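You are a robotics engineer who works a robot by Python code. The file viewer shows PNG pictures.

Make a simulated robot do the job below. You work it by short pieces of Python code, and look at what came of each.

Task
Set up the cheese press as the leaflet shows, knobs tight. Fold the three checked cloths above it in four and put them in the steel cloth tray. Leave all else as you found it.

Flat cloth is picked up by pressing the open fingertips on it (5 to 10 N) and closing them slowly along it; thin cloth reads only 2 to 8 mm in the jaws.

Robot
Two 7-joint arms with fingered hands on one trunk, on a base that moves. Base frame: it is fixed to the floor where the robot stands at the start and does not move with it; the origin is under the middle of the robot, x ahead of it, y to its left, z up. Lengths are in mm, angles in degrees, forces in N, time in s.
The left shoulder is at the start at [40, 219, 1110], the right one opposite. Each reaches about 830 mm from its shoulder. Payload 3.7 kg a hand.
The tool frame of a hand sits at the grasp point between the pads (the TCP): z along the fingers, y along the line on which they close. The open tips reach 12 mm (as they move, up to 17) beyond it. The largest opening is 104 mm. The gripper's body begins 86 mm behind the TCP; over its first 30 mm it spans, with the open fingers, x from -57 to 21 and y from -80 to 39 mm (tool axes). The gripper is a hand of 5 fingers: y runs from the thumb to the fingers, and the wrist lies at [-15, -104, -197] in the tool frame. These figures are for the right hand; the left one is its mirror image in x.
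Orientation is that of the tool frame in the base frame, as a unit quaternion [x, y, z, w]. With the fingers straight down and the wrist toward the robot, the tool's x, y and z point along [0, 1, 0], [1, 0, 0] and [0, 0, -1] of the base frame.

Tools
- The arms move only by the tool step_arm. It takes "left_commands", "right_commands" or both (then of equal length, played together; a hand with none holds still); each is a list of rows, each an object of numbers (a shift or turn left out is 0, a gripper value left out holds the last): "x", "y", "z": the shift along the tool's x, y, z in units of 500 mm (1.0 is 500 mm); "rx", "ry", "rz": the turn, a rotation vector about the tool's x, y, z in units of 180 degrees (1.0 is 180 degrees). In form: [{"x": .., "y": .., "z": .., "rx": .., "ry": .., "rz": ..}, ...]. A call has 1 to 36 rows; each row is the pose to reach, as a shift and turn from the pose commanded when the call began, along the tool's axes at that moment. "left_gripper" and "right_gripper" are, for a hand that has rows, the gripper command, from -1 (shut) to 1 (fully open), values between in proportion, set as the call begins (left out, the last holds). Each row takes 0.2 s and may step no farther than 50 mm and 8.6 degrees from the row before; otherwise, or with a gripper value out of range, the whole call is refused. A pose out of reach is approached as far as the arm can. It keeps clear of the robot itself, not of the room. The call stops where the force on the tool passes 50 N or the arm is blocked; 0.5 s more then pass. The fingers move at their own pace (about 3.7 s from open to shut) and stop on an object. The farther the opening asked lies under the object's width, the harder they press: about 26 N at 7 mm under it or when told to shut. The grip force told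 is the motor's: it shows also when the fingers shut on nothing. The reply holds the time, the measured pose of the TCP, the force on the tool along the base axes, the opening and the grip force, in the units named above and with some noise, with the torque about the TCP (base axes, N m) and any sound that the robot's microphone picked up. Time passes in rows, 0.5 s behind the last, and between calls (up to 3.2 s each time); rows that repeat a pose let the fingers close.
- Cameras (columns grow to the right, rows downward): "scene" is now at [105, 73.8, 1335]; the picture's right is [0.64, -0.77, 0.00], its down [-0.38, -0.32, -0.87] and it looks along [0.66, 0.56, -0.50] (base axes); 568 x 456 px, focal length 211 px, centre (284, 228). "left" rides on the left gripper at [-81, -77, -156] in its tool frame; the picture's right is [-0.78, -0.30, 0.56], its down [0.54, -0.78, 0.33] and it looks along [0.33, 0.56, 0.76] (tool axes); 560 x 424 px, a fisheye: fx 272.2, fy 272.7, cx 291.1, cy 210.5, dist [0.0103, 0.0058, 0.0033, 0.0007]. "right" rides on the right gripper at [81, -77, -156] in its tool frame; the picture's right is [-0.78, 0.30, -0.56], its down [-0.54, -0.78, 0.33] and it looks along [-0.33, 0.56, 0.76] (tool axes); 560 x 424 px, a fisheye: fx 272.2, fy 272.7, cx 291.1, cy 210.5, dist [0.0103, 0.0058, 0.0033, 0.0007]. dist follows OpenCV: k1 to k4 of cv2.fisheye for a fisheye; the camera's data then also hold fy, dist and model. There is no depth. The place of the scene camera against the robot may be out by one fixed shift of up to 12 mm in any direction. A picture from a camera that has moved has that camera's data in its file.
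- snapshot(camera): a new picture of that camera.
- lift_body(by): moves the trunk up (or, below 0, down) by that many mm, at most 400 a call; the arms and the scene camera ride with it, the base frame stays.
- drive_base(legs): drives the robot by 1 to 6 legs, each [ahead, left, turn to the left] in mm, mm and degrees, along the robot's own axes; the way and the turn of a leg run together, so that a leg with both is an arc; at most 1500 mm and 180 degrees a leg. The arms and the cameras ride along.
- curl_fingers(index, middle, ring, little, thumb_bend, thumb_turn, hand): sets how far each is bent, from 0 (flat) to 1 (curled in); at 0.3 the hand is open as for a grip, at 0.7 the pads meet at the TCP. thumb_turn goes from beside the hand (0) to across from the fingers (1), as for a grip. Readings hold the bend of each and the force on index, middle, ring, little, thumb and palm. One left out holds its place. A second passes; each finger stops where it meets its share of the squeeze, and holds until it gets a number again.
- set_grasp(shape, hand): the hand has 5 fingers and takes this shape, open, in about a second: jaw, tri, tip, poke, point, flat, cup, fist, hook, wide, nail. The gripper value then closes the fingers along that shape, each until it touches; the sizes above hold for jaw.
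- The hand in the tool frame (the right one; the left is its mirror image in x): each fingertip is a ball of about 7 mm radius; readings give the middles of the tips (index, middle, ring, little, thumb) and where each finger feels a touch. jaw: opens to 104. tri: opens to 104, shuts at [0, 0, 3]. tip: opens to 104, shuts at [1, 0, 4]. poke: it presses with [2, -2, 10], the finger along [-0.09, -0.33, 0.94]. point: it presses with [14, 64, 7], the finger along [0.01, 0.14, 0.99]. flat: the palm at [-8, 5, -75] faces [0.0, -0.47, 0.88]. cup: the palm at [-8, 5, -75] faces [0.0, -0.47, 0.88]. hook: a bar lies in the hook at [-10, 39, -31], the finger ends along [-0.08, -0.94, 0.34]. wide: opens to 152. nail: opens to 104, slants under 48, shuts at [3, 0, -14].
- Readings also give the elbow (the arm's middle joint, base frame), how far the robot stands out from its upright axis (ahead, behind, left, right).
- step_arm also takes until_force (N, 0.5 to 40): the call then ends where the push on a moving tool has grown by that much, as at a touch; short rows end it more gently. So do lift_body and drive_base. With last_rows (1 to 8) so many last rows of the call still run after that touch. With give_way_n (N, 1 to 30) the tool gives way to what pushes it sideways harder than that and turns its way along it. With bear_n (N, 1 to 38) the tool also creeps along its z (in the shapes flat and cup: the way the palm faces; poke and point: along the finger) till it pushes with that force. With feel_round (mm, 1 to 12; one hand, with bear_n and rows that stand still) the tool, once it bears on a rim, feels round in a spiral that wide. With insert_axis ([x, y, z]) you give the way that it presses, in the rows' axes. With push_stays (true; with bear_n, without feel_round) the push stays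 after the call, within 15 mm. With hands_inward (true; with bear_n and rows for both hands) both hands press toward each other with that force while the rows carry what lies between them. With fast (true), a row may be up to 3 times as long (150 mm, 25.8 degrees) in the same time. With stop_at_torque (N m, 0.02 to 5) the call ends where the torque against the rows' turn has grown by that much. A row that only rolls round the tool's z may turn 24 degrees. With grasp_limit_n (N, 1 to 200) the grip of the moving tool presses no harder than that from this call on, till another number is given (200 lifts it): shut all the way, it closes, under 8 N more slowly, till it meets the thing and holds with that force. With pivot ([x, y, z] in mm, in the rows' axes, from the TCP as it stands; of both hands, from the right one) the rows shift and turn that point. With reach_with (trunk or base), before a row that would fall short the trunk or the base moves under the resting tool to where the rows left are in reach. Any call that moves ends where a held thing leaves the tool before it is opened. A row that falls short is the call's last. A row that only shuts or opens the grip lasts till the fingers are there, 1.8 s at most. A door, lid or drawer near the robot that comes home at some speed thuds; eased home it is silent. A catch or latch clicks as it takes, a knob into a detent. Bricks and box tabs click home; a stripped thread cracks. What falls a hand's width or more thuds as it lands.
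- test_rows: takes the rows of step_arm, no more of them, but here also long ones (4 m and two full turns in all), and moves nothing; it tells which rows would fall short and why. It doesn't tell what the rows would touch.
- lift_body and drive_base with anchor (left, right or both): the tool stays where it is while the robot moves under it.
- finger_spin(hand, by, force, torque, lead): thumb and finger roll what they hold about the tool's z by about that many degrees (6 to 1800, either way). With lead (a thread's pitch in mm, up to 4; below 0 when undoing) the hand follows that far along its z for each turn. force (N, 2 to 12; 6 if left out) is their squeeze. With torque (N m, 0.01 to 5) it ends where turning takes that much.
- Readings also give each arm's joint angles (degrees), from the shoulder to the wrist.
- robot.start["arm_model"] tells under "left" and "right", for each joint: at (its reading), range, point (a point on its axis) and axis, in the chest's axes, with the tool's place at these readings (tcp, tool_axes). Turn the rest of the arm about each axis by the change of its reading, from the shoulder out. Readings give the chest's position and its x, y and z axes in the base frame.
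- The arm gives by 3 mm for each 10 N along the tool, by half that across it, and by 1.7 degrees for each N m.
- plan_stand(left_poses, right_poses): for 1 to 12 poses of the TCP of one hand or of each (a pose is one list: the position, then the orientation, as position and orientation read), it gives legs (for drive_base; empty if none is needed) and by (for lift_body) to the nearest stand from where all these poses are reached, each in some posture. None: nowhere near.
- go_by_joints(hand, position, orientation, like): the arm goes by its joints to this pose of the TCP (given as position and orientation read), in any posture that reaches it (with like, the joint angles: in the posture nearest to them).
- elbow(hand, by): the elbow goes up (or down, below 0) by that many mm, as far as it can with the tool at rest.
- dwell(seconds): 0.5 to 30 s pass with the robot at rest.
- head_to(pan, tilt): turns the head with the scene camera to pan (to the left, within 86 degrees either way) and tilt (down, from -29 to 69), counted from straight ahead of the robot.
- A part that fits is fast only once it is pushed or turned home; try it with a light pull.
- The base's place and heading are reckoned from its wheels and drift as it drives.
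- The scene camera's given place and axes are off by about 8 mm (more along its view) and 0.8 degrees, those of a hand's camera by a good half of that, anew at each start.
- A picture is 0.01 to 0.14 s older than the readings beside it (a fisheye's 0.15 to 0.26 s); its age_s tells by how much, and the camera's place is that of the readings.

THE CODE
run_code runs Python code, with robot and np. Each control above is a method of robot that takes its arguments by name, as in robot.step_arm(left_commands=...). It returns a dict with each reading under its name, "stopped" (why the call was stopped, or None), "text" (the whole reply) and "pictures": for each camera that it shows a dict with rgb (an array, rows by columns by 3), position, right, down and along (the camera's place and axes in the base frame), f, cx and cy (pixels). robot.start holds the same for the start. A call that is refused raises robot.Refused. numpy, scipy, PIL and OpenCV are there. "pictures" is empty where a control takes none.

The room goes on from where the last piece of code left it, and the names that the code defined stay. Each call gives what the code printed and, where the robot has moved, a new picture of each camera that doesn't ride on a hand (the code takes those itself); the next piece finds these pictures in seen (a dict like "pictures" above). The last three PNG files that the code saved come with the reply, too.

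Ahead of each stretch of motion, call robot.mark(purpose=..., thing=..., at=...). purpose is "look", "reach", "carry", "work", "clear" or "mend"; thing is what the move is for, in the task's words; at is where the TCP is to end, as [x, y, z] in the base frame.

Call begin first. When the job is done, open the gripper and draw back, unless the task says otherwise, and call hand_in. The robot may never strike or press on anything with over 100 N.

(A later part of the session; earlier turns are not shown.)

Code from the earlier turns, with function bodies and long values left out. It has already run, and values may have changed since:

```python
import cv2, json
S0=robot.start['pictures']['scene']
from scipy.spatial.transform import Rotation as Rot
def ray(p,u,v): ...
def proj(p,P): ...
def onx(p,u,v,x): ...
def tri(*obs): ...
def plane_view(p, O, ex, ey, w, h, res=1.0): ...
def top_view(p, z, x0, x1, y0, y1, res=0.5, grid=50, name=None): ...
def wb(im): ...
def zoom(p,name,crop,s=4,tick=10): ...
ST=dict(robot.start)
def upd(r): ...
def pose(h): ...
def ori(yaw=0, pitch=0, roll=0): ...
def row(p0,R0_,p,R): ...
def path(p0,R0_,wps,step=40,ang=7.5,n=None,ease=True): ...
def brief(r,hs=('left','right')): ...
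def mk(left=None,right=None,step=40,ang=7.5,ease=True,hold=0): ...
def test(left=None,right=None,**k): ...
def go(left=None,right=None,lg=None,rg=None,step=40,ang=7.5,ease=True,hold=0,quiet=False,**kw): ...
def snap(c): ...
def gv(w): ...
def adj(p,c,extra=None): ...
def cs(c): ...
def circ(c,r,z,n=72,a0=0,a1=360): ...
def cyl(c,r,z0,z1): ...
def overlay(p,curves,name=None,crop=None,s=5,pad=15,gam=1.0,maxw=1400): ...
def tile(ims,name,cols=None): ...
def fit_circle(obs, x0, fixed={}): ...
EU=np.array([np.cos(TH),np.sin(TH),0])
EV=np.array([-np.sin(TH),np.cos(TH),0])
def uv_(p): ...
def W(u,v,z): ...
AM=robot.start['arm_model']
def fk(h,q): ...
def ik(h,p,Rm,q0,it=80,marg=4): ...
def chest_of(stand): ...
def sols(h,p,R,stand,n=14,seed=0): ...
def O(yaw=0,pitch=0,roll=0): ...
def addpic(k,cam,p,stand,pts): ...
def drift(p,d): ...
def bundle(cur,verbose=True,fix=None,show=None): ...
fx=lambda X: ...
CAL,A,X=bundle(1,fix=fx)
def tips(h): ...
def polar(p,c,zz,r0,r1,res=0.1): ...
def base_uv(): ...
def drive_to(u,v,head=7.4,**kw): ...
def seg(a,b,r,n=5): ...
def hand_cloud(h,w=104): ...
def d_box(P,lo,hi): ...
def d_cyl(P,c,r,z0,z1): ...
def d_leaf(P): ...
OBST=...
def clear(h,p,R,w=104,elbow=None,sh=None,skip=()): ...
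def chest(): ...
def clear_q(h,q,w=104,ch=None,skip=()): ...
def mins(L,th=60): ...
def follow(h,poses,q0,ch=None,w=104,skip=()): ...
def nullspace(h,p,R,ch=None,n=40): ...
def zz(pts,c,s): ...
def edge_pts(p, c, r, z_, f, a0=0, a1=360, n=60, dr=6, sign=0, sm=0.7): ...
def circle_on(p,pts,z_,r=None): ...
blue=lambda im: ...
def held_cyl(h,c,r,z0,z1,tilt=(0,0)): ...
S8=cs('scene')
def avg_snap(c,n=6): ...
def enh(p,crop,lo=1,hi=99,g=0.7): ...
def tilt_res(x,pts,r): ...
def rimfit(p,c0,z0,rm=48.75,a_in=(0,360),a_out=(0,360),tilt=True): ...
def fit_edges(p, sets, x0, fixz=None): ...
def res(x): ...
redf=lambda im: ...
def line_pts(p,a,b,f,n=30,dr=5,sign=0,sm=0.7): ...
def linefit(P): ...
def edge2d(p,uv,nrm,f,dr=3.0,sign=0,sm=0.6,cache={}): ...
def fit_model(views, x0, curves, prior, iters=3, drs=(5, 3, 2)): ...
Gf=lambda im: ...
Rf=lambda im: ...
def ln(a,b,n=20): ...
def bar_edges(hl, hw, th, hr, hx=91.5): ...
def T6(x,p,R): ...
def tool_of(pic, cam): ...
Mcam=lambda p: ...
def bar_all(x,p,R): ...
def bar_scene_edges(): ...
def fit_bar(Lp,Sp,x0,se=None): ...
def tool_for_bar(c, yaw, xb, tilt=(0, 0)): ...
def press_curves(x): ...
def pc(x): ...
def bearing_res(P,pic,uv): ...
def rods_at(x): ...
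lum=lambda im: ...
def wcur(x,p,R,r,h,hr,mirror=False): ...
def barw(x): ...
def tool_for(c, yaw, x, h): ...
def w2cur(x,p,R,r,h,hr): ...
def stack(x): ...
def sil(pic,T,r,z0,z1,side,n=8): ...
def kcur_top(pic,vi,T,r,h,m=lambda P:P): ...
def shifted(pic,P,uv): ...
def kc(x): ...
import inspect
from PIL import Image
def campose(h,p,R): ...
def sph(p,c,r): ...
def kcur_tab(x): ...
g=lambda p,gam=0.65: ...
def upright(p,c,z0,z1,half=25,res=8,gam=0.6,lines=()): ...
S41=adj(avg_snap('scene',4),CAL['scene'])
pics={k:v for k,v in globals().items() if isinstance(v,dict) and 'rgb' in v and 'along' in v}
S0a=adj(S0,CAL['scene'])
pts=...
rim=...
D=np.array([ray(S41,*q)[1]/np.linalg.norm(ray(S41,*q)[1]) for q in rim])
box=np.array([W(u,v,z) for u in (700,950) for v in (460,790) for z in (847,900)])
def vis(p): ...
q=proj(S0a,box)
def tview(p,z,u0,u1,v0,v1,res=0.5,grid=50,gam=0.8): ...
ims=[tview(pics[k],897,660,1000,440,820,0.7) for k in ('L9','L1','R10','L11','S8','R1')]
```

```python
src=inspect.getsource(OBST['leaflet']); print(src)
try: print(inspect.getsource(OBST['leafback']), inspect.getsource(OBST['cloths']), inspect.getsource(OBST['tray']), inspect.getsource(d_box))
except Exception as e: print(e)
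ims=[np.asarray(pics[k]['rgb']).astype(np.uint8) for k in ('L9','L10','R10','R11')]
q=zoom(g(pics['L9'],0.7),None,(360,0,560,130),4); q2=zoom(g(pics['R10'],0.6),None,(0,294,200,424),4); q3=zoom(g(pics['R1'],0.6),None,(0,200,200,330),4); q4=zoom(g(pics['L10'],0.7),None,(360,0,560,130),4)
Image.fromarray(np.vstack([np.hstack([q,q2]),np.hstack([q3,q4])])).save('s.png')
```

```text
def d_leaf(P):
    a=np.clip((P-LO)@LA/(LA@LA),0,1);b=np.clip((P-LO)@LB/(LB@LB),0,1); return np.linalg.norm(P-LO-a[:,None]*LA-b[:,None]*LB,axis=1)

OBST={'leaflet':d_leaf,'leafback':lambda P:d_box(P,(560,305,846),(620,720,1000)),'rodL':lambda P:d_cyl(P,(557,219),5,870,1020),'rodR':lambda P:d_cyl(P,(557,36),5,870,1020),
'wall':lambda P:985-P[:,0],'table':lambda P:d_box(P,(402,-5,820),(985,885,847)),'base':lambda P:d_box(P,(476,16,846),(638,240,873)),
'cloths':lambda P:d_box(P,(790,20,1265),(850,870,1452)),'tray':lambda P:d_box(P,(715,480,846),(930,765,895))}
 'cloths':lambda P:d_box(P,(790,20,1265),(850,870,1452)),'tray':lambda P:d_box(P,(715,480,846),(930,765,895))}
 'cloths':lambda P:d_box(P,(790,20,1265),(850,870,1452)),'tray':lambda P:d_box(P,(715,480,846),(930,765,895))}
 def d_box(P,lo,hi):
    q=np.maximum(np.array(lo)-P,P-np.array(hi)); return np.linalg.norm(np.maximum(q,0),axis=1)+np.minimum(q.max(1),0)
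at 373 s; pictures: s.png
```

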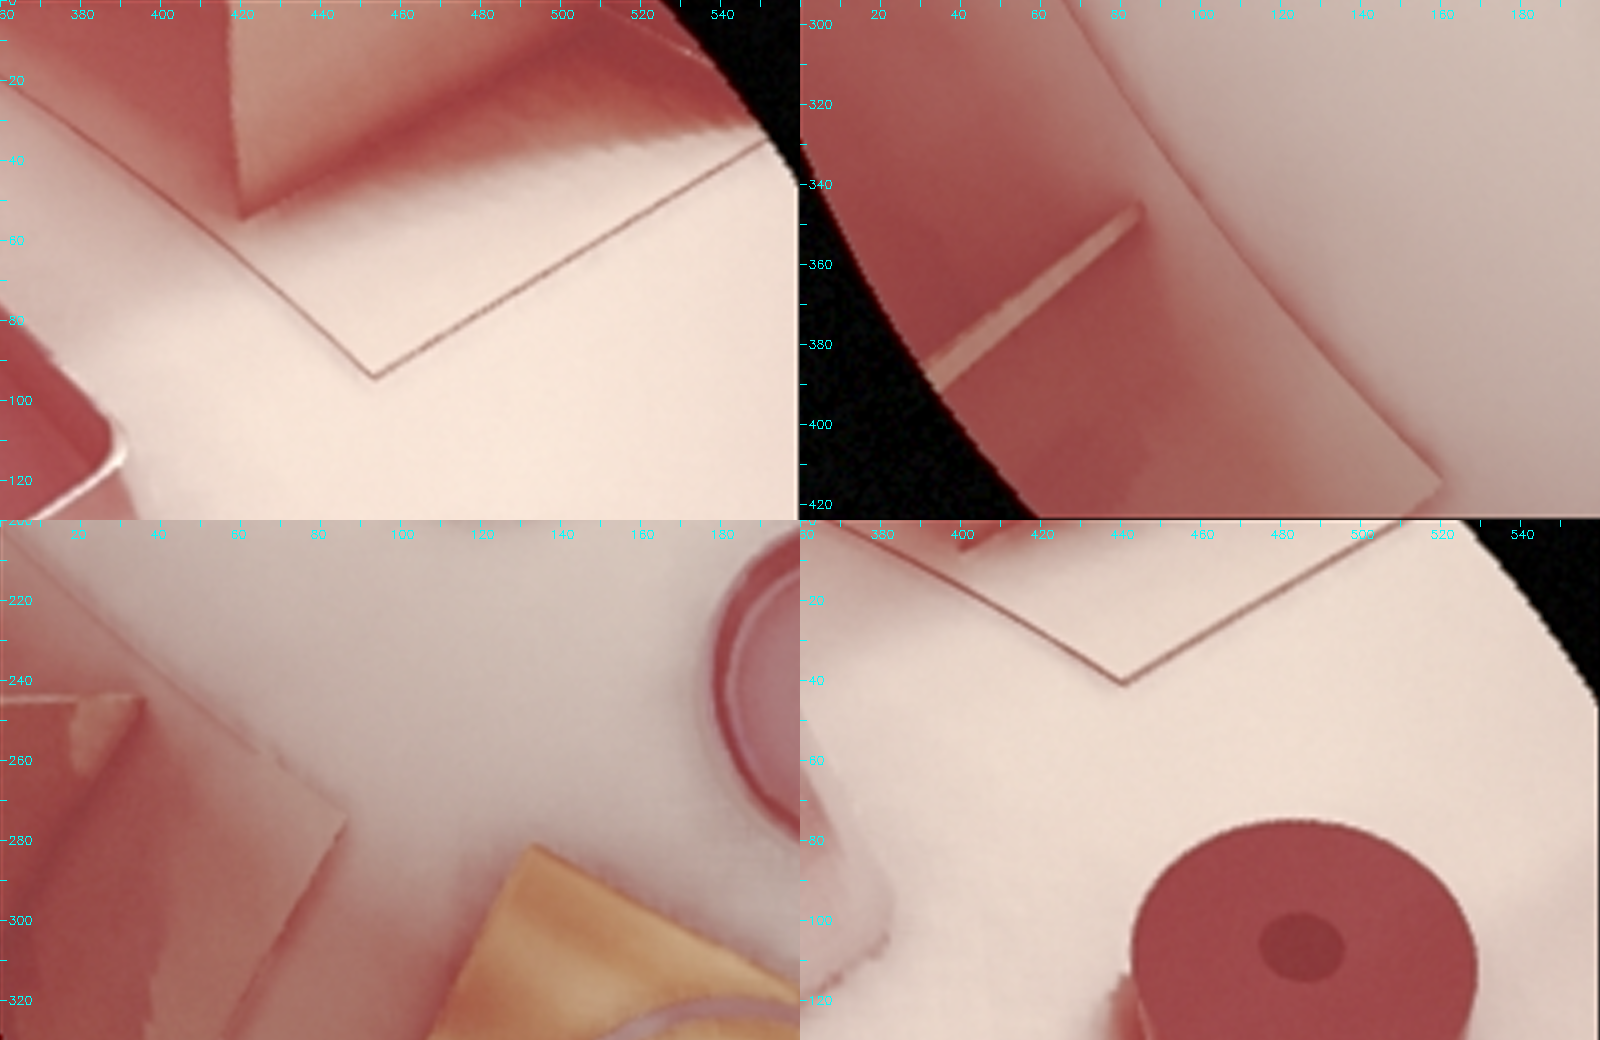

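```python
OBST['tray']=lambda P:np.minimum.reduce([d_box(P,(710,468,846),(714,742,898)),d_box(P,(918,468,846),(922,742,898)),d_box(P,(710,468,846),(922,472,898)),d_box(P,(710,738,846),(922,742,898))])
OBST['rodL']=lambda P:d_cyl(P,(554,214),15,870,1027); OBST['rodR']=lambda P:d_cyl(P,(554,31),15,870,1027)
OBST['lamp']=lambda P:d_box(P,(800,440,1570),(990,680,1800))
OBST['rail']=lambda P:d_box(P,(808,-25,1433),(822,890,1447))
OBST['leafback']=lambda P:np.minimum(d_box(P,(520,400,846),(605,640,1000)),d_box(P,(430,300,846),(622,725,850)))
CL={'blue':(35,275),'green':(316,556),'yellow':(604,838)}; HANG={'blue','green','yellow'}
OBST['cloths']=lambda P:np.minimum.reduce([d_box(P,(795,CL[k][0],1262),(835,CL[k][1],1452)) for k in HANG]+[np.full(len(P),999.)])
def armcloud(h,q,ch,w=40):
    c,C=ch; P,M,pts,_=fk(h,q); cl=hand_cloud(h,w); X_=cl[:,:3]@(C@M).T+C@P+c; r=cl[:,3]
    wr=X_[-6]; el=C@pts[3]+c; sh=C@pts[1]+c
    s=np.array(seg(wr,el,48,7)+[list(el)+[68]]+seg(el,sh,58,5))
    return np.vstack([X_,s[:,:3]]),np.concatenate([r,s[:,3]])
def armarm(ql,qr,ch,w=40):
    A,ra=armcloud('left',ql,ch,w); B,rb=armcloud('right',qr,ch,w)
    return float((np.linalg.norm(A[:,None]-B[None],axis=2)-ra[:,None]-rb[None]).min())
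def margin(h,q):
    rg=np.array(AM[h]['range']); return float(np.minimum(q-rg[:,0],rg[:,1]-q).min())
def family(h,p,R,stand,w=40,skip=('table',),n=60):
    ch=chest_of(stand); out={}
    for q in nullspace(h,p,R,ch,n):
        if q[2]>0: continue
        cl=clear_q(h,q,w,ch,skip); k=min(cl,key=cl.get); el=uv_(ch[1]@fk(h,q)[2][3]+ch[0])
        out.setdefault('nat' if q[5]<0 else 'flip',[]).append((round(el[2]),round(margin(h,q)),round(cl[k]),k,q.round().astype(int).tolist(),el.round().astype(int).tolist()))
    return {k:sorted(v) for k,v in out.items()}
def show(name,h,p,R,stand,skip=('table',),w=40):
    f=family(h,p,R,stand,w,skip)
    for b,v in f.items():
        good=[x for x in v if x[1]>=8 and x[2]>=15]
        best=max(v,key=lambda x:min(x[1]*2,x[2]))
        print(name,h,b,'elbow z all',v[0][0],v[-1][0],'good',(good[0][0],good[-1][0]) if good else None,'best',best[1:])
    if not f: print(name,h,'none')
    return f
print(O(0,0,10).apply([0,0,1]))
ZT=1215
for pit in (10,25):
    st=(250,240,7.4,ZT)
    show(f'rail p{pit}','right',W(815,58,1443),O(0,pit,10),st,skip=('table','cloths','rail')); show(f'rail p{pit}','left',W(815,250,1443),O(0,pit,-10),st,skip=('table','cloths','rail'))
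def rot2(a,x,y): a=np.radians(a); return np.array([x*np.cos(a)-y*np.sin(a),x*np.sin(a)+y*np.cos(a),0])
cen=np.array([805,170,0.])
for al in (20,):
    P1=cen+rot2(al,85,95); P2=cen+rot2(al,85,-95); Mf=cen+rot2(al,72,0); Mh=cen+rot2(al,-72,0); print(P1,P2,Mf,Mh)
    show('lay1','right',W(P2[0],P2[1],865),O(al-5,10,10),st); show('lay1','left',W(P1[0],P1[1],865),O(al-5,0,-10),st)
    show('pinch2','right',W(Mh[0],Mh[1],855),O(-50),st,w=60); show('pinch2','left',W(Mf[0],Mf[1],855),O(-55),st,w=60)
st=(250,600,7.4,ZT)
show('tray','right',W(868,533,880),O(20),st); show('tray','left',W(868,677,880),O(20),st)
```

```text
[-0.02236512  0.17220189 -0.98480775]
rail p10 right nat elbow z all 1350 1486 good (1358, 1440) best (29, 132, 'wall', [141, 27, -103, 56, 106, -79, 33], [474, -110, 1440])
rail p10 right flip elbow z all 1426 1487 good (1426, 1472) best (26, 132, 'wall', [137, 28, -93, 56, -81, 83, -146], [488, -112, 1426])
rail p10 left nat elbow z all 1377 1455 good (1377, 1455) best (29, 122, 'lamp', [138, 6, -95, 46, 100, -81, 45], [505, 470, 1450])
rail p10 left flip elbow z all 1442 1490 good (1442, 1490) best (29, 122, 'lamp', [135, 6, -90, 45, -85, 84, -135], [512, 470, 1442])
rail p25 right nat elbow z all 1289 1491 good (1303, 1424) best (38, 134, 'wall', [130, 38, -81, 78, 80, -77, 45], [488, -161, 1386])
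rail p25 right flip elbow z all 1376 1491 good (1376, 1414) best (35, 134, 'wall', [126, 37, -75, 78, -103, 80, -136], [499, -158, 1376])
rail p25 left flip elbow z all 1359 1513 good (1359, 1425) best (38, 127, 'lamp', [132, 16, -84, 70, -104, 77, -121], [519, 523, 1425])
rail p25 left nat elbow z all 1290 1448 good (1321, 1448) best (32, 127, 'lamp', [138, 16, -95, 70, 85, -71, 61], [497, 524, 1447])
[852.38195915 288.34251116   0.        ] [917.36578638 109.80091321   0.        ] [872.6578687  194.62545032   0.        ] [737.3421313  145.37454968   0.        ]
lay1 right flip elbow z all 986 1219 good (1068, 1203) best (14, 19, 'wall', [58, 27, -65, 64, -126, 38, -158], [541, -109, 1068])
lay1 right nat elbow z all 997 1222 good (1020, 1203) best (42, 19, 'bar', [47, 19, -38, 63, 42, -48, 9], [523, -72, 1020])
lay1 left flip elbow z all 968 1257 good (1225, 1225) best (18, 45, 'leaflet', [94, 12, -129, 78, -126, 46, -68], [603, 507, 1225])
lay1 left nat elbow z all 968 1261 good None best (4, 59, 'leaflet', [101, 5, -143, 78, 60, -37, 121], [604, 471, 1261])
pinch2 right nat elbow z all 935 1225 good (1185, 1225) best (20, 28, 'stack', [94, 9, -127, 93, 66, -81, 143], [605, -16, 1225])
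pinch2 right flip elbow z all 936 1206 good (1206, 1206) best (25, 22, 'stack', [90, 12, -122, 93, -118, 86, -40], [604, -28, 1206])
pinch2 left nat elbow z all 1061 1195 good None best (5, 23, 'leaflet', [89, -4, -139, 42, 159, -26, -43], [605, 422, 1194])
pinch2 left flip elbow z all 1044 1198 good None best (5, 26, 'leaflet', [89, -5, -142, 42, -17, 26, 135], [604, 419, 1197])
tray right flip elbow z all 1043 1264 good None best (4, 1, 'tray', [102, 9, -143, 73, -103, 20, -115], [601, 338, 1264])
tray right nat elbow z all 992 1264 good None best (27, 1, 'tray', [91, 19, -120, 73, 67, -34, 55], [596, 293, 1210])
tray left nat elbow z all 989 1264 good None best (23, 2, 'tray', [45, 0, -34, 71, -4, -85, 50], [525, 807, 1002])
tray left flip elbow z all 988 1222 good None best (9, 2, 'tray', [62, 14, -70, 71, -155, 81, -106], [569, 874, 1076])
at 373 s; pictures: none, as the robot has not moved
```

```python
_hc=hand_cloud; SHAPE={'left':'tri','right':'tri'}
import functools
@functools.lru_cache(None)
def _cloud(h,w,shape):
    if shape=='jaw': return _hc(h,w)
    y=w/2+7; zt=3; s=[]
    for x in (7,-10):
        s+=seg((x,y,zt),(x+2,min(y+6,30+y*.6),-35),9,3)+seg((x+2,min(y+6,30+y*.6),-35),(x+2,28,-80),11,4)
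    for x,dz in((-26,0),(-42,-8)):
        s+=seg((x,-5,-56+dz),(x,20,-38+dz),9,3)+seg((x,20,-38+dz),(x,30,-80),11,4)
    s+=seg((0,-y,zt),(0,-y*.7-15,-45),10,4)+seg((0,-y*.7-15,-45),(0,-35,-95),17,4)
    for x in(2,-18,-38): s+=seg((x,20,-80),(x*.6-6,-45,-130),21,5)
    s+=seg((-15,-62,-142),(-15,-104,-197),42,4)+[[-15,-104,-197,56],[81,-77,-156,27]]+seg((75,-85,-165),(20,-95,-175),13,4)
    s=np.array(s)
    if h=='left': s[:,0]*=-1
    return s
def hand_cloud(h,w=104): return _cloud(h,round(w),SHAPE[h])
def swivel(h,p,R,ch,q0,n=40,stepd=5):
    # walk the self-motion both ways
    c,C=ch; pl=C.T@(p-c); Rm=C.T@R.as_matrix(); q,e=ik(h,pl,Rm,q0,marg=2)
    if e>3e-3: return []
    out=[q]
    for sg in (1,-1):
        qq=q.copy(); prev=None
        for i in range(n):
            P,M,pts,axs=fk(h,qq); J=np.vstack([np.cross(axs,P-pts).T/300,axs.T]); nv=np.linalg.svd(J)[2][-1]
            if prev is None: nv=nv*sg*np.sign(nv[2])
            elif nv@prev<0: nv=-nv
            prev=nv; q2,e=ik(h,pl,Rm,qq+nv*stepd*1.6,marg=2,it=20)
            if e>3e-3 or np.linalg.norm(q2-qq)<1: break
            qq=q2; out.append(qq) if sg>0 else out.insert(0,qq)
    return out
SEED={'nat':[90,10,-115,70,60,-50,40],'flip':[90,10,-115,70,-115,60,-110]}
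def best(h,p,R,stand,br='nat',w=40,skip=('table',),pr=True,name=''):
    ch=chest_of(stand); res=[]
    for q in swivel(h,p,R,ch,SEED[br]):
        cl=clear_q(h,q,w,ch,skip); k=min(cl,key=cl.get); el=uv_(ch[1]@fk(h,q)[2][3]+ch[0])
        res.append((min(2*margin(h,q),cl[k]),round(margin(h,q)),round(cl[k]),k,q.round().astype(int).tolist(),el.round().astype(int).tolist()))
    if not res:
        if pr: print(name,h,br,'none')
        return None
    b=max(res,key=lambda x:x[0]); good=[x[5][2] for x in res if x[1]>=6 and x[2]>=15]
    if pr: print(name,h,br,round(b[0]),b[1:],'good el z',(min(good),max(good)) if good else None)
    return b
def Wv(P,z): return W(P[0],P[1],z)
for nm,al,far,yl,yr,vfc,vb,hd in [('J',20,'left',-55,-50,150,190,7.4),('J',20,'left',-55,-50,150,250,-5),('Jm',-20,'right',45,55,150,190,7.4),('Jm',-20,'right',45,55,200,250,7.4),('Jm',-20,'right',45,55,260,300,7.4),('V lfar',0,'left',-60,60,140,190,7.4),('V rfar',0,'right',-70,70,140,250,7.4),('V rfar',0,'right',-70,70,280,350,7.4)]:
    cen=np.array([805,vfc,0.]); st=(250,vb,hd,1230)
    P1=cen+rot2(al,85,95); P2=cen+rot2(al,85,-95); Mf=cen+rot2(al,72,0); Mh=cen+rot2(al,-72,0)
    print('---',nm,vfc,vb,hd)
    best('right',Wv(P2,865),O(al*.7,5,10),st,name='lay1'); best('left',Wv(P1,865),O(al*.7,0,-10),st,name='lay1')
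    a=best('right',Wv(Mh if far=='left' else Mf,855),O(yr),st,w=60,name='pinch2'); b=best('left',Wv(Mf if far=='left' else Mh,855),O(yl),st,w=60,name='pinch2')
    if a and b: print('armarm',round(armarm(np.array(b[4],float),np.array(a[4],float),chest_of(st),60)))
```

```text
--- J 150 190 7.4
lay1 right nat 20 (40, 20, 'wall', [78, 22, -107, 57, 74, -25, 39], [584, -131, 1162]) good el z (1029, 1220)
lay1 left nat 38 (23, 38, 'leaflet', [89, 18, -124, 79, 49, -46, 107], [596, 491, 1216]) good el z (1202, 1256)
pinch2 right nat 24 (14, 24, 'stack', [95, 0, -133, 87, 72, -76, 145], [606, -18, 1247]) good el z (1184, 1273)
pinch2 left nat 24 (12, 27, 'leaflet', [86, 1, -134, 44, 152, -26, -43], [606, 399, 1197]) good el z (1187, 1202)
armarm -5
--- J 150 250 -5
lay1 right nat 21 (27, 21, 'wall', [73, 4, -94, 30, 100, -31, -5], [537, -40, 1135]) good el z (1099, 1172)
lay1 left nat 48 (28, 48, 'leaflet', [87, 29, -119, 87, 43, -57, 115], [644, 525, 1206]) good el z (1175, 1263)
pinch2 right nat 18 (13, 18, 'stack', [96, -6, -134, 83, 71, -70, 136], [557, 2, 1248]) good el z (1234, 1261)
pinch2 left nat 41 (20, 46, 'leaflet', [87, 15, -127, 58, 117, -21, -10], [652, 450, 1204]) good el z (1168, 1226)
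armarm -4
--- Jm 150 190 7.4
lay1 right nat 89 (45, 91, 'rodR', [75, 35, -102, 86, 32, -52, 96], [550, -197, 1156]) good el z (982, 1253)
lay1 left nat 14 (14, 14, 'wall', [87, 3, -133, 45, 110, -21, 32], [606, 410, 1200]) good el z None
pinch2 right nat 49 (41, 49, 'wall', [76, 18, -101, 51, 109, -37, -33], [587, -110, 1152]) good el z (1053, 1208)
pinch2 left nat 5 (20, 5, 'stack', [82, -3, -114, 77, 59, -90, 135], [601, 371, 1178]) good el z None
armarm -9
--- Jm 200 250 7.4
lay1 right nat 72 (39, 72, 'rodR', [79, 35, -108, 86, 33, -50, 99], [552, -140, 1172]) good el z (1030, 1253)
lay1 left nat 14 (14, 14, 'wall', [86, 2, -133, 44, 110, -22, 33], [606, 462, 1198]) good el z None
pinch2 right nat 49 (42, 49, 'wall', [76, 19, -101, 52, 110, -37, -34], [586, -56, 1153]) good el z (1086, 1209)
pinch2 left nat 11 (15, 11, 'stack', [88, -8, -123, 75, 68, -83, 138], [600, 405, 1207]) good el z None
armarm -7
--- Jm 260 300 7.4
lay1 right nat 56 (28, 58, 'stack', [86, 32, -119, 86, 35, -47, 107], [567, -73, 1200]) good el z (1098, 1253)
lay1 left nat 14 (14, 14, 'wall', [87, 3, -133, 45, 110, -21, 32], [606, 520, 1200]) good el z None
pinch2 right nat 49 (41, 49, 'wall', [76, 18, -101, 51, 109, -37, -33], [587, 0, 1152]) good el z (1114, 1208)
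pinch2 left nat 14 (7, 14, 'leaflet', [99, -16, -140, 77, 84, -68, 142], [590, 417, 1262]) good el z None
armarm -5
--- V lfar 140 190 7.4
lay1 right nat 54 (39, 54, 'wall', [79, 31, -108, 73, 46, -34, 76], [566, -176, 1170]) good el z (992, 1239)
lay1 left nat 36 (18, 45, 'leaflet', [90, 11, -129, 64, 66, -30, 84], [604, 450, 1217]) good el z (1193, 1239)
pinch2 right nat 5 (4, 5, 'stack', [101, 19, -143, 93, 72, -5, 32], [591, -125, 1271]) good el z None
pinch2 left nat 4 (2, 4, 'leaflet', [82, -7, -137, 29, 162, -34, -54], [598, 354, 1175]) good el z None
armarm 18
--- V rfar 140 250 7.4
lay1 right nat 54 (38, 54, 'wall', [80, 37, -109, 73, 52, -29, 68], [549, -147, 1177]) good el z (1009, 1239)
lay1 left nat 36 (19, 36, 'leaflet', [88, 2, -128, 56, 69, -32, 84], [606, 461, 1208]) good el z (1197, 1227)
pinch2 right nat 45 (34, 45, 'wall', [73, 16, -92, 36, 121, -53, -66], [586, -42, 1139]) good el z (1096, 1185)
pinch2 left nat 32 (24, 32, 'bar', [88, 3, -123, 75, 98, -20, -1], [606, 469, 1208]) good el z (1195, 1256)
armarm 27
--- V rfar 280 350 7.4
lay1 right nat 54 (39, 54, 'wall', [79, 33, -108, 73, 47, -33, 74], [560, -28, 1172]) good el z (1106, 1239)
lay1 left nat 33 (18, 33, 'tray', [89, 8, -129, 62, 67, -31, 84], [606, 594, 1214]) good el z (1190, 1236)
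pinch2 right nat 41 (23, 41, 'stack', [79, 10, -112, 34, 141, -47, -68], [597, 89, 1160]) good el z (1137, 1184)
pinch2 left nat 36 (18, 36, 'leaflet', [92, 8, -129, 80, 104, -16, -5], [606, 594, 1227]) good el z (1188, 1262)
armarm 37
at 373 s; pictures: none, as the robot has not moved
```

```python
def cur_stand():
    c,C=chest(); q=uv_(c); return (q[0],q[1],np.degrees(np.arctan2(C[1,0],C[0,0])),q[2])
class Sim:
    def __init__(s,ql=None,qr=None,stand=None):
        s.q={'left':np.array(ql if ql is not None else ST['left_joint angles'],float),'right':np.array(qr if qr is not None else ST['right_joint angles'],float)}; s.st=stand or cur_stand(); s.w=40; s.pr=True
    def pose(s,h):
        c,C=chest_of(s.st); P,M,_,_=fk(h,s.q[h]); return C@P+c,Rot.from_matrix(C@M)
    def el(s,h):
        c,C=chest_of(s.st); return uv_(C@fk(h,s.q[h])[2][3]+c)
    def rep(s,name,states,skip=(),err=0):
        out=[]; sc=999
        for h in ('left','right'):
            L=[clear_q(h,q[h],s.w,chest_of(st),skip) for q,st in states]; m={k:round(min(l[k] for l in L)) for k in L[0]}; m={k:v for k,v in m.items() if v<45}
            mg=min(margin(h,q[h]) for q,st in states); j6=min(abs(q[h][5]) for q,st in states)
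            out.append(f"{h[0].upper()} q{s.q[h].round().astype(int).tolist()} el{s.el(h)[2]:.0f} mg{mg:.0f} j6>{j6:.0f} {m}")
        aa=min(armarm(q['left'],q['right'],chest_of(st),s.w) for q,st in states)
        if s.pr: print(f"{name}: err{err:.3f} aa{aa:.0f}\n    "+'\n    '.join(out))
    def move(s,name,left=None,right=None,skip=(),step=25,ang=5):
        Wp={h:w for h,w in(('left',left),('right',right)) if w}
        ps={h:path(*s.pose(h),w,step,ang) for h,w in Wp.items()}; N=max(len(v) for v in ps.values())
        ps={h:path(*s.pose(h),w,step,ang,n=N) for h,w in Wp.items()}; c,C=chest_of(s.st); S=[];err=0
        for i in range(N):
            for h in ps:
                p,R=ps[h][i]; s.q[h],e=ik(h,C.T@(p-c),C.T@R.as_matrix(),s.q[h],marg=2); err=max(err,e)
            S.append((dict(s.q),s.st))
        s.rep(name,S,skip,err)
    def drive(s,name,u,v,hd=7.4,z=None,skip=()):
        a=np.array(s.st); b=np.array([u,v,hd,z or s.st[3]]); S=[(dict(s.q),tuple(a+(b-a)*t)) for t in np.linspace(0,1,12)]; s.st=tuple(b); s.rep(name,S,skip)
    def joints(s,name,h,p,R,like,skip=()):
        c,C=chest_of(s.st); q,e=ik(h,C.T@(p-c),C.T@R.as_matrix(),like); q0=s.q[h].copy(); S=[(dict(s.q,**{h:q0+(q-q0)*t}),s.st) for t in np.linspace(0,1,25)]; s.q[h]=q; s.rep(name,S,skip,e)
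        return np.array([uv_(C@fk(h,x[0][h])[0]+c) for x in S])
    def elbow(s,h,z):
        ch=chest_of(s.st); Q=swivel(h,*s.pose(h),ch,s.q[h],stepd=2,n=60); zs=np.array([(ch[1]@fk(h,q)[2][3]+ch[0])[2] for q in Q]); d=np.array([np.linalg.norm(q-s.q[h]) for q in Q])
        z0=s.el(h)[2]; s.q[h]=Q[int(np.argmin(np.abs(zs-z)+0.05*d))]; 
        if s.pr: print(f'  elbow {h} {z0:.0f}->{s.el(h)[2]:.0f}')
print(cur_stand())
UR,ZR=815,1443
def railpose(h,k,back=0,pit=15,du=0,dv=0):
    v=(CL[k][0]+20 if h=='right' else CL[k][1]-20); R=O(0,pit,10 if h=='right' else -10)
    return W(UR+du,v+dv,ZR)-O(0,pit,0).apply([0,0,back]),R
def cycle(s,k,vb,vf,vt0,vt1,vbt,yl=-75,yr=75,uc=795,elL=None,elR=None):
    vc=sum(CL[k])/2; RL=O(0,15,-10); RR=O(0,15,10); sk=('cloths','rail')
    s.move('down on rail',[railpose('left',k)],[railpose('right',k)],skip=sk); HANG.discard(k)
    f=lambda u,v,z,p=15:([(W(u,v+98,z),O(0,p,-10))],[(W(u,v-98,z),O(0,p,10))])
    cat=lambda *a:(sum([x[0] for x in a],[]),sum([x[1] for x in a],[]))
    s.move('pull off',*cat(([railpose('left',k,45)],[railpose('right',k,45)]),f(740,vc,1510),f(670,vc,1450,12),f(680,vc,1250,5)),skip=('rail',))
    dv=vb-s.st[1]
    if abs(dv)>1: s.drive('to fold place',250,vb)
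    s.move('lower',*f(uc-105,vf,1035,0))
    if elL: s.elbow('left',elL)
    if elR: s.elbow('right',elR)
    s.move('lay',*f(uc+88,vf,868,0),skip=('table',))
    s.w=55
    s.move('to pinch',[(W(uc+60,vf+90,930),O(-20,0,-5)),(W(uc-70,vf,925),O(yl))],[(W(uc+80,vf-80,930),O(20,0,5)),(W(uc+72,vf,925),O(yr))],skip=('table',))
    s.move('pinch',[(W(uc-70,vf,853),O(yl))],[(W(uc+72,vf,853),O(yr))],skip=('table',)); s.w=10
    s.move('lift',[(W(uc-70,vf,950),O(yl,10)),(W(745,vf,1035),O(yl,22))],[(W(uc+72,vf,950),O(yr,10)),(W(887,vf,1035),O(yr,22))],skip=('table',))
    d=vbt-s.st[1]; s.drive('to tray',250,vbt)
    s.move('into tray',[(W(745,vt0,1035),O(yl,22)),(W(745,vt0,960),O(yl,8)),(W(745,vt1,880),O(yl,0))],[(W(887,vt0,1035),O(yr,22)),(W(887,vt0,960),O(yr,8)),(W(887,vt1,880),O(yr,0))],skip=('table',))
HANG.update(CL); s=Sim(); st0=s.st; vb=270
du,dv=st0[0]-250,st0[1]-vb
s.drive('lift',st0[0],st0[1],7.4,1228)
tr=s.joints('flip','right',*railpose('right','blue',70,du=du,dv=dv),[135,35,-100,65,90,-75,45]); print(tr[::3].round())
s.move('left up',left=[railpose('left','blue',70,du=du,dv=dv)])
s.drive('drive in',250,vb)
cycle(s,'blue',vb,190,490,598,640); HANG.update(CL)
```

```text
(np.float64(117.1), np.float64(288.0), np.float64(7.388673714858726), np.float64(1192.7))
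lift: err0.000 aa86
    L q[98, 17, -78, 118, 58, -84, 72] el1276 mg26 j6>84 {}
    R q[132, 68, -120, 122, -103, 68, -124] el1310 mg22 j6>68 {}
flip: err0.000 aa46
    L q[98, 17, -78, 118, 58, -84, 72] el1276 mg26 j6>84 {}
    R q[142, 28, -94, 51, 100, -84, 28] el1456 mg22 j6>2 {}
[[ 570.    7. 1123.]
 [ 596.  117. 1209.]
 [ 629.  177. 1358.]
 [ 667.  158. 1518.]
 [ 704.   77. 1626.]
 [ 735.   -9. 1651.]
 [ 747.  -46. 1608.]
 [ 727.  -10. 1546.]
 [ 664.   73. 1511.]]
left up: err0.001 aa41
    L q[134, -3, -66, 34, 71, -92, 41] el1454 mg20 j6>84 {}
    R q[142, 28, -94, 51, 100, -84, 28] el1456 mg28 j6>84 {}
drive in: err0.000 aa41
    L q[134, -3, -66, 34, 71, -92, 41] el1454 mg20 j6>92 {'cloths': 44}
    R q[142, 28, -94, 51, 100, -84, 28] el1456 mg28 j6>84 {'cloths': 44}
down on rail: err0.002 aa41
    L q[124, 5, -68, 55, 69, -90, 51] el1415 mg22 j6>90 {}
    R q[138, 36, -95, 67, 97, -77, 35] el1424 mg28 j6>77 {}
pull off: err0.002 aa36
    L q[108, 20, -69, 110, 73, -100, 89] el1331 mg8 j6>90 {'cloths': 37}
    R q[136, 63, -101, 120, 92, -76, 62] el1343 mg20 j6>76 {}
lower: err0.001 aa37
    L q[85, 30, -85, 122, 50, -86, 95] el1207 mg15 j6>86 {'leaflet': 33}
    R q[112, 59, -116, 130, 58, -59, 85] el1287 mg14 j6>59 {}
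lay: err0.001 aa37
    L q[72, 14, -92, 64, 46, -49, 69] el1132 mg24 j6>49 {'leaflet': -43}
    R q[87, 31, -120, 72, 64, -29, 68] el1205 mg16 j6>29 {}
to pinch: err0.002 aa37
    L q[78, 17, -93, 85, 84, -45, -8] el1165 mg38 j6>44 {'leaflet': -37}
    R q[81, 19, -94, 47, 120, -56, -59] el1178 mg26 j6>28 {}
pinch: err0.001 aa39
    L q[71, 15, -96, 79, 81, -39, -12] el1127 mg38 j6>39 {'leaflet': -48, 'rodL': 36, 'bar': 28}
    R q[73, 13, -92, 35, 121, -54, -69] el1137 mg33 j6>54 {}
lift: err0.002 aa40
    L q[77, 27, -82, 94, 94, -35, -18] el1168 mg39 j6>35 {'leaflet': -44, 'rodL': 37, 'bar': 30}
    R q[81, 26, -79, 50, 132, -58, -69] el1184 mg32 j6>54 {'wall': 44}
to tray: err0.000 aa66
    L q[77, 27, -82, 94, 94, -35, -18] el1168 mg50 j6>35 {'leaflet': -6}
    R q[81, 26, -79, 50, 132, -58, -69] el1184 mg32 j6>58 {'leaflet': 10, 'wall': 44, 'cloths': 30}
into tray: err0.002 aa39
    L q[74, 20, -95, 80, 88, -42, -19] el1145 mg31 j6>33 {'leaflet': 29, 'leafback': 29, 'tray': 17}
    R q[76, 2, -90, 19, 122, -60, -72] el1149 mg17 j6>59 {'leaflet': -22, 'wall': 36, 'cloths': 28, 'tray': 9}
at 373 s; pictures: none, as the robot has not moved
```

```python
ks=[k for k,v in pics.items() if v['rgb'].shape[0]!=456 and (np.array(v['along'])@EU)<0.3]
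print([(k,uv_(np.array(pics[k]['position'])).round().tolist(),round(float(np.array(pics[k]['along'])@EU),2)) for k in ks])
sel=[k for k in ks if not k.endswith('r')][:9]
ims=[np.asarray(g(pics[k],0.75)['rgb']).copy() for k in sel]
for k,im in zip(sel,ims): cv2.putText(im,k,(5,20),0,0.7,(0,255,255),2)
while len(ims)%3: ims.append(np.zeros_like(ims[0]))
Image.fromarray(np.vstack([np.hstack(ims[i:i+3]) for i in range(0,len(ims),3)])).save('s.png')
print(robot.start['stands out'], robot.start['chest position'])
```

```text
[('L1', [518.0, 334.0, 1437.0], 0.24), ('R6r', [901.0, 399.0, 1128.0], 0.1), ('R6', [898.0, 403.0, 1130.0], 0.09), ('R7', [899.0, 401.0, 1118.0], 0.1), ('R15', [859.0, 254.0, 1117.0], 0.25), ('R16', [878.0, 247.0, 1022.0], 0.25), ('pR', [609.0, 130.0, 1174.0], -0.16)]
[500.0, 380.0, 570.0, 310.0] [0.6, 2.7, 1109.5]
at 373 s; pictures: s.png
```

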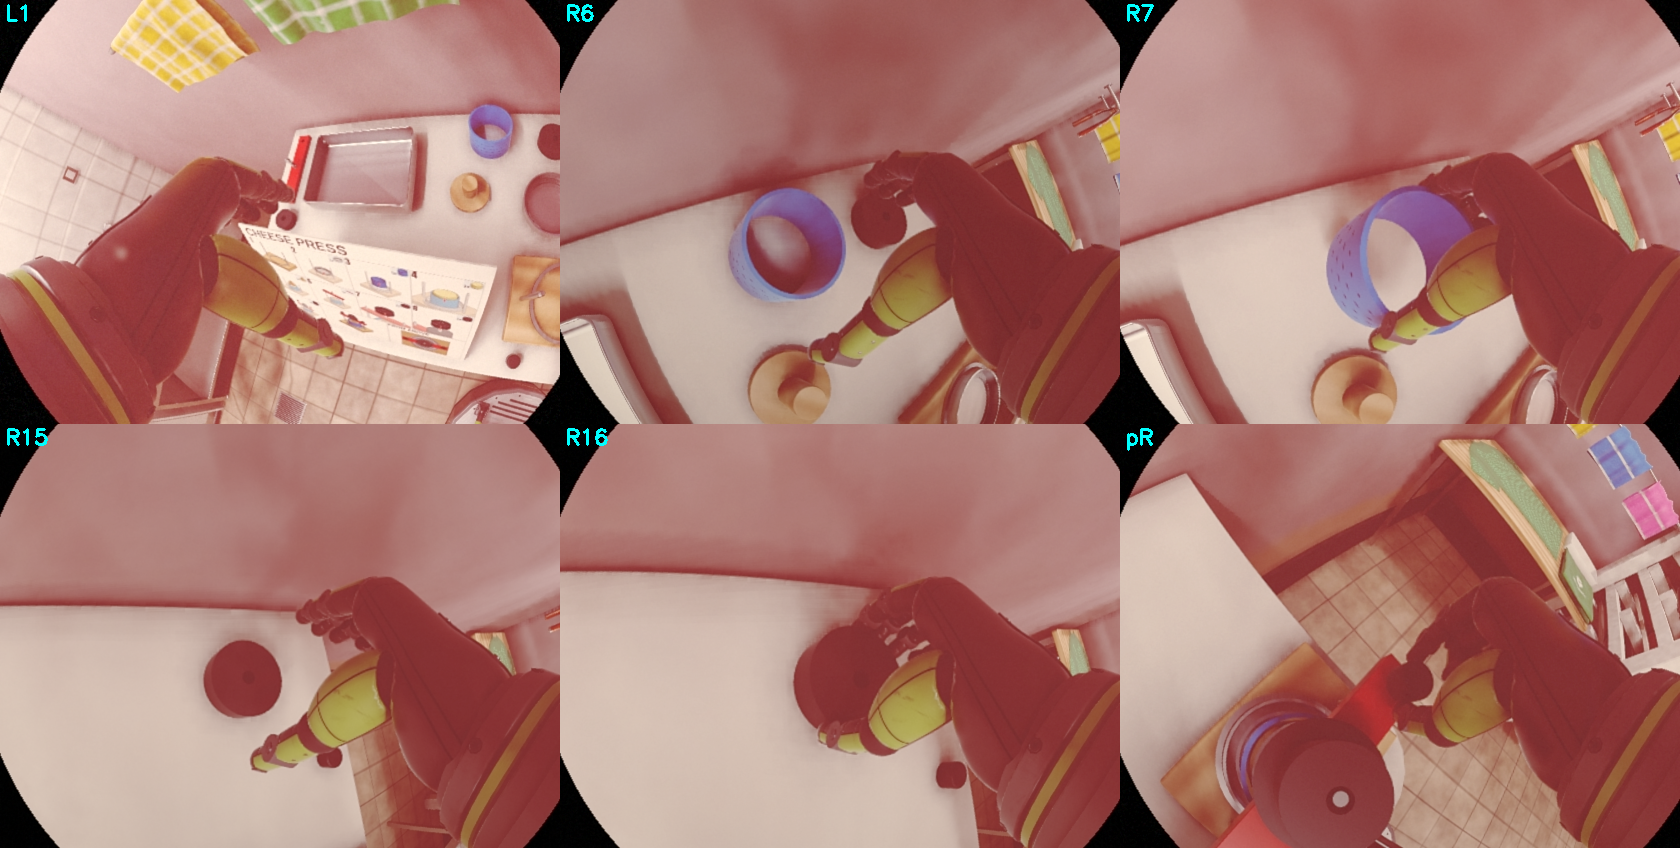

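```python
import time; t0=time.time()
def ev(st,pl,Rl,pr_,Rr,w=10,skip=('table','tray')):
    a=best('right',pr_,Rr,st,w=w,skip=skip,pr=False); b=best('left',pl,Rl,st,w=w,skip=skip,pr=False)
    if not a or not b: return None
    return a,b,round(armarm(np.array(b[4],float),np.array(a[4],float),chest_of(st),w))
for vb,hd,ub in [(640,7.4,260),(640,17.4,260),(640,25,255),(590,17.4,270)]:
  for yr,rr in [(75,0),(75,-10),(62,0)]:
    for vm in (598,):
        e=ev((ub,vb,hd,1228),W(745,vm,885),O(-75),W(883,vm,885),O(yr,0,rr))
        print(vb,hd,ub,yr,rr,None if e is None else (e[0][1:],e[1][1:],e[2]))
print(time.time()-t0)
```

```text
640 7.4 260 75 0 ((11, 20, 'leaflet', [84, 7, -122, 35, 153, -49, -72], [614, 397, 1187]), (24, 33, 'leafback', [36, 1, -32, 83, 44, -84, -37], [501, 854, 984]), 37)
640 7.4 260 75 -10 ((24, 38, 'leaflet', [88, 13, -122, 53, 140, -32, -64], [612, 362, 1207]), (24, 33, 'leafback', [36, 1, -32, 83, 44, -84, -37], [501, 854, 984]), 18)
640 7.4 260 62 0 ((18, 38, 'wall', [88, 11, -125, 49, 146, -34, -52], [613, 373, 1207]), (24, 33, 'leafback', [36, 1, -32, 83, 44, -84, -37], [501, 854, 984]), 20)
640 17.4 260 75 0 ((24, 39, 'wall', [87, 27, -118, 56, 140, -40, -61], [644, 350, 1203]), (20, 33, 'leafback', [46, -3, -48, 72, 54, -75, -37], [501, 872, 1020]), 35)
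640 17.4 260 75 -10 ((29, 52, 'leaflet', [89, 31, -118, 69, 123, -28, -50], [639, 330, 1212]), (20, 33, 'leafback', [46, -3, -48, 72, 54, -75, -37], [501, 872, 1020]), 16)
640 17.4 260 62 0 ((37, 38, 'wall', [84, 32, -110, 65, 116, -33, -32], [637, 328, 1194]), (20, 33, 'leafback', [46, -3, -48, 72, 54, -75, -37], [501, 872, 1020]), 21)
640 25 255 75 0 ((34, 39, 'wall', [86, 41, -112, 66, 130, -38, -55], [657, 331, 1201]), (18, 33, 'leafback', [78, -5, -102, 60, 108, -43, -38], [534, 905, 1161]), 45)
640 25 255 75 -10 ((27, 53, 'wall', [91, 43, -120, 77, 117, -25, -44], [653, 320, 1220]), (18, 33, 'leafback', [78, -5, -102, 60, 108, -43, -38], [534, 905, 1161]), 23)
640 25 255 62 0 ((36, 38, 'wall', [85, 44, -111, 74, 111, -31, -27], [650, 315, 1200]), (18, 33, 'leafback', [78, -5, -102, 60, 108, -43, -38], [534, 905, 1161]), 24)
590 17.4 270 75 0 ((27, 39, 'wall', [87, 22, -118, 57, 137, -37, -54], [660, 328, 1203]), (37, 33, 'leafback', [83, 14, -108, 79, 106, -35, -30], [566, 921, 1186]), 37)
590 17.4 270 75 -10 ((27, 53, 'wall', [90, 25, -120, 69, 117, -25, -40], [658, 312, 1216]), (37, 33, 'leafback', [83, 14, -108, 79, 106, -35, -30], [566, 921, 1186]), 19)
590 17.4 270 62 0 ((31, 38, 'wall', [87, 25, -116, 66, 116, -29, -25], [657, 312, 1206]), (37, 33, 'leafback', [83, 14, -108, 79, 106, -35, -30], [566, 921, 1186]), 20)
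1.3867604732513428
at 373 s; pictures: none, as the robot has not moved
```

```python
HD=17.4; UB=262
def pair(u,v,z,p=15,half=98,yaw=0):
    d=rot2(yaw,0,half); return ([(W(u+d[0],v+d[1],z),O(yaw,p,-10))],[(W(u-d[0],v-d[1],z),O(yaw,p,10))])
def cat(*a): return (sum([x[0] for x in a],[]),sum([x[1] for x in a],[]))
YL,YR=-75,72
def face(u,v,z,p=0,half=70): return ([(W(u-half,v,z),O(YL,p))],[(W(u+half,v,z),O(YR,p))])
def cycle(s,k,vb,vf,vt0,vt1,vbt,uc=795,nxt=None,vbn=None):
    vc=sum(CL[k])/2; sk=('cloths','rail'); s.w=45
    s.move('down on rail',[railpose('left',k)],[railpose('right',k)],skip=sk); HANG.discard(k); s.w=10
    s.move('pull off',*cat(([railpose('left',k,45)],[railpose('right',k,45)]),pair(745,vc,1505),pair(685,vc,1450,12),pair(690,vc,1250,5)),skip=('rail',))
    dv=vb-s.st[1]
    if abs(dv)>1: s.drive('to fold place',UB,vb,HD)
    s.move('lower',*pair(uc-105,vf,1035,0))
    s.move('lay',*pair(uc+88,vf,868,0),skip=('table',))
    s.w=55
    s.move('to pinch',*cat(([(W(uc+60,vf+90,930),O(-20,0,-5))],[(W(uc+80,vf-80,930),O(20,0,5))]),face(uc,vf,925)),skip=('table',))
    s.move('pinch',*face(uc,vf,853),skip=('table',)); s.w=10
    s.move('lift',*cat(face(uc,vf,950,8),face(814,vf,1035,20)),skip=('table',))
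    s.drive('to tray',UB,vbt,HD)
    s.move('into tray',*cat(face(814,vt0,1035,20),face(814,vt0,960,8),face(814,vt1,882,0)),skip=('table',)); s.w=30
    if nxt:
        vn=sum(CL[nxt])/2; dv=vbt-vbn
        s.move('up',*cat(face(814,vt1,950,0),([(W(700,vt1+50,1080),O(-40,5,-5))],[(W(760,vt1-70,1040),O(40,10,5))]),pair(690,(vt1+vn+dv)/2,1300,10),pair(720,vn+dv,1490,15),([railpose('left',nxt,70,dv=dv)],[railpose('right',nxt,70,dv=dv)])),skip=('table',))
        if abs(dv)>1: s.drive('to rail',UB,vbn,HD)
HANG.update(CL); s=Sim(); st0=s.st; vb=240
s.st=(UB,vb,HD,1228); s.pr=False
s.joints('flip','right',*railpose('right','blue',70),[150,35,-115,65,110,-65,45]); s.joints('flip','left',*railpose('left','blue',70),[150,10,-125,45,120,-70,45]); s.pr=True; print(s.q,s.el('left'),s.el('right'))
cycle(s,'blue',vb,190,490,598,600,nxt='green',vbn=500); 
cycle(s,'green',vb,190,720,612,600,nxt='yellow',vbn=620); cycle(s,'yellow',vb,190,550,660,600); HANG.update(CL)
```

```text
{'left': array([ 146.74182384,   -9.78024251, -113.20220033,   26.22192128,
        127.79287264,  -76.00595582,   31.26523633]), 'right': array([ 159.33944692,   36.30966478, -116.72054447,   64.52686186,
        109.29110384,  -81.11980202,   35.61313852])} [ 449.4  419.2 1483.5] [ 470.3 -125.  1473.6]
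down on rail: err0.001 aa41
    L q[147, -2, -117, 50, 124, -62, 43] el1489 mg15 j6>62 {}
    R q[158, 44, -120, 79, 105, -73, 43] el1448 mg11 j6>73 {}
pull off: err0.002 aa36
    L q[158, 9, -126, 106, 115, -41, 78] el1518 mg7 j6>41 {'cloths': 38}
    R q[159, 68, -121, 127, 95, -78, 69] el1350 mg2 j6>75 {}
lower: err0.002 aa37
    L q[140, -1, -143, 119, 58, -26, 133] el1462 mg3 j6>17 {'leaflet': 42}
    R q[131, 65, -136, 140, 55, -61, 98] el1314 mg4 j6>61 {}
lay: err0.002 aa37
    L q[94, -7, -144, 57, 86, -20, 79] el1236 mg2 j6>20 {'leaflet': 42}
    R q[98, 40, -136, 87, 47, -28, 97] el1246 mg6 j6>28 {}
to pinch: err0.002 aa35
    L q[91, 6, -112, 81, 108, -32, -20] el1230 mg4 j6>20 {}
    R q[89, 36, -110, 70, 122, -40, -44] el1217 mg2 j6>15 {}
pinch: err0.001 aa35
    L q[83, 4, -115, 74, 106, -28, -25] el1181 mg27 j6>28 {'leaflet': 2, 'rodL': 36, 'bar': 28}
    R q[80, 32, -108, 63, 124, -36, -51] el1172 mg37 j6>36 {}
lift: err0.002 aa36
    L q[89, 19, -97, 88, 116, -29, -32] el1222 mg28 j6>28 {'leaflet': 6, 'rodL': 37, 'bar': 30}
    R q[88, 46, -94, 75, 134, -41, -56] el1217 mg30 j6>36 {}
to tray: err0.000 aa62
    L q[89, 19, -97, 88, 116, -29, -32] el1222 mg42 j6>29 {'leaflet': 40}
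    R q[88, 46, -94, 75, 134, -41, -56] el1217 mg30 j6>41 {'cloths': 22}
into tray: err0.002 aa35
    L q[85, 11, -111, 76, 111, -33, -33] el1194 mg23 j6>26 {'leaflet': 30, 'leafback': 30, 'tray': 16}
    R q[82, 25, -107, 56, 124, -40, -48] el1182 mg27 j6>40 {'leaflet': 28, 'wall': 38, 'cloths': 22, 'tray': 12}
up: err0.002 aa33
    L q[146, -5, -109, 31, 122, -76, 32] el1487 mg11 j6>21 {'leaflet': 30, 'leafback': 39, 'cloths': 43, 'tray': 14, 'lamp': -19}
    R q[158, 35, -114, 65, 108, -82, 38] el1476 mg2 j6>16 {'leaflet': 35, 'wall': 38, 'cloths': 23, 'tray': 9, 'lamp': -6}
to rail: err0.000 aa41
    L q[146, -5, -109, 31, 122, -76, 32] el1487 mg18 j6>76 {'cloths': 43, 'lamp': -19}
    R q[158, 35, -114, 65, 108, -82, 38] el1476 mg12 j6>82 {'cloths': 43, 'lamp': -6}
down on rail: err0.001 aa41
    L q[145, 2, -112, 53, 119, -64, 43] el1485 mg20 j6>64 {'lamp': -21}
    R q[156, 42, -117, 79, 103, -74, 46] el1451 mg13 j6>74 {}
pull off: err0.002 aa36
    L q[154, 15, -121, 108, 108, -46, 79] el1503 mg10 j6>46 {'cloths': 40, 'lamp': -14}
    R q[159, 64, -122, 127, 95, -76, 73] el1370 mg2 j6>75 {}
to fold place: err0.000 aa37
    L q[154, 15, -121, 108, 108, -46, 79] el1503 mg16 j6>46 {}
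    R q[159, 64, -122, 127, 95, -76, 73] el1370 mg11 j6>76 {}
lower: err0.002 aa37
    L q[135, 5, -137, 119, 61, -34, 124] el1441 mg10 j6>31 {'leaflet': 42}
    R q[132, 64, -138, 140, 55, -60, 98] el1318 mg4 j6>60 {}
lay: err0.002 aa37
    L q[94, -7, -144, 57, 86, -20, 79] el1236 mg2 j6>20 {'leaflet': 42}
    R q[98, 40, -137, 87, 47, -28, 98] el1248 mg6 j6>28 {}
to pinch: err0.002 aa35
    L q[91, 6, -112, 81, 108, -32, -20] el1230 mg4 j6>20 {}
    R q[89, 36, -110, 70, 122, -40, -44] el1217 mg2 j6>15 {}
pinch: err0.001 aa35
    L q[83, 4, -115, 74, 106, -28, -25] el1181 mg27 j6>28 {'leaflet': 2, 'rodL': 36, 'bar': 28}
    R q[80, 32, -108, 63, 124, -36, -51] el1172 mg37 j6>36 {}
lift: err0.002 aa36
    L q[89, 19, -97, 88, 116, -29, -32] el1222 mg28 j6>28 {'leaflet': 6, 'rodL': 37, 'bar': 30}
    R q[88, 46, -94, 75, 134, -41, -56] el1217 mg30 j6>36 {}
to tray: err0.000 aa62
    L q[89, 19, -97, 88, 116, -29, -32] el1222 mg42 j6>29 {'leaflet': 40}
    R q[88, 46, -94, 75, 134, -41, -56] el1217 mg30 j6>41 {}
into tray: err0.002 aa35
    L q[82, 14, -107, 77, 107, -37, -33] el1180 mg37 j6>31 {'leaflet': 38, 'leafback': 34, 'tray': 16}
    R q[83, 22, -110, 55, 126, -39, -48] el1185 mg30 j6>30 {'leaflet': 31, 'wall': 38, 'cloths': 32, 'tray': 11}
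up: err0.002 aa32
    L q[142, 16, -100, 42, 113, -78, 23] el1473 mg20 j6>31 {'leaflet': 29, 'leafback': 43, 'cloths': 43, 'tray': 14}
    R q[151, 13, -109, 54, 107, -81, 50] el1500 mg2 j6>10 {'leaflet': 38, 'wall': 38, 'cloths': 43, 'tray': 9, 'lamp': -19}
to rail: err0.000 aa35
    L q[142, 16, -100, 42, 113, -78, 23] el1473 mg28 j6>78 {'cloths': 43}
    R q[151, 13, -109, 54, 107, -81, 50] el1500 mg19 j6>81 {'cloths': 43, 'lamp': -19}
down on rail: err0.002 aa35
    L q[139, 24, -103, 60, 109, -68, 32] el1452 mg28 j6>68 {}
    R q[149, 19, -112, 70, 103, -73, 60] el1486 mg19 j6>73 {'lamp': -21}
pull off: err0.002 aa35
    L q[141, 47, -112, 114, 98, -61, 61] el1402 mg18 j6>61 {}
    R q[152, 30, -117, 118, 98, -66, 96] el1475 mg8 j6>66 {'lamp': -14}
to fold place: err0.000 aa37
    L q[141, 47, -112, 114, 98, -61, 61] el1402 mg29 j6>61 {}
    R q[152, 30, -117, 118, 98, -66, 96] el1475 mg18 j6>66 {}
lower: err0.001 aa37
    L q[118, 18, -119, 119, 61, -54, 108] el1363 mg22 j6>52 {'leaflet': 42}
    R q[138, 61, -145, 140, 54, -56, 102] el1340 mg2 j6>56 {}
lay: err0.002 aa37
    L q[88, -1, -127, 57, 73, -30, 74] el1207 mg20 j6>30 {'leaflet': 32}
    R q[100, 38, -141, 87, 45, -26, 103] el1258 mg2 j6>26 {}
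to pinch: err0.002 aa35
    L q[89, 7, -109, 81, 104, -35, -19] el1216 mg20 j6>28 {'leaflet': 39}
    R q[89, 36, -110, 70, 122, -40, -44] el1217 mg2 j6>15 {}
pinch: err0.001 aa35
    L q[80, 5, -111, 74, 102, -31, -23] el1169 mg28 j6>31 {'leaflet': -4, 'rodL': 36, 'bar': 28}
    R q[80, 32, -108, 63, 124, -36, -51] el1172 mg37 j6>36 {}
lift: err0.002 aa36
    L q[87, 19, -94, 88, 113, -31, -31] el1212 mg29 j6>30 {'leaflet': 0, 'rodL': 37, 'bar': 30}
    R q[88, 46, -94, 75, 134, -41, -56] el1217 mg30 j6>36 {}
to tray: err0.000 aa62
    L q[87, 19, -94, 88, 113, -31, -31] el1212 mg42 j6>31 {'leaflet': 40}
    R q[88, 46, -94, 75, 134, -41, -56] el1217 mg30 j6>41 {}
into tray: err0.002 aa35
    L q[81, 21, -105, 80, 109, -38, -39] el1179 mg34 j6>32 {'leaflet': 26, 'tray': 16}
    R q[82, 15, -108, 49, 124, -39, -45] el1178 mg31 j6>38 {'leaflet': 26, 'wall': 38, 'tray': 11}
at 373 s; pictures: none, as the robot has not moved
```

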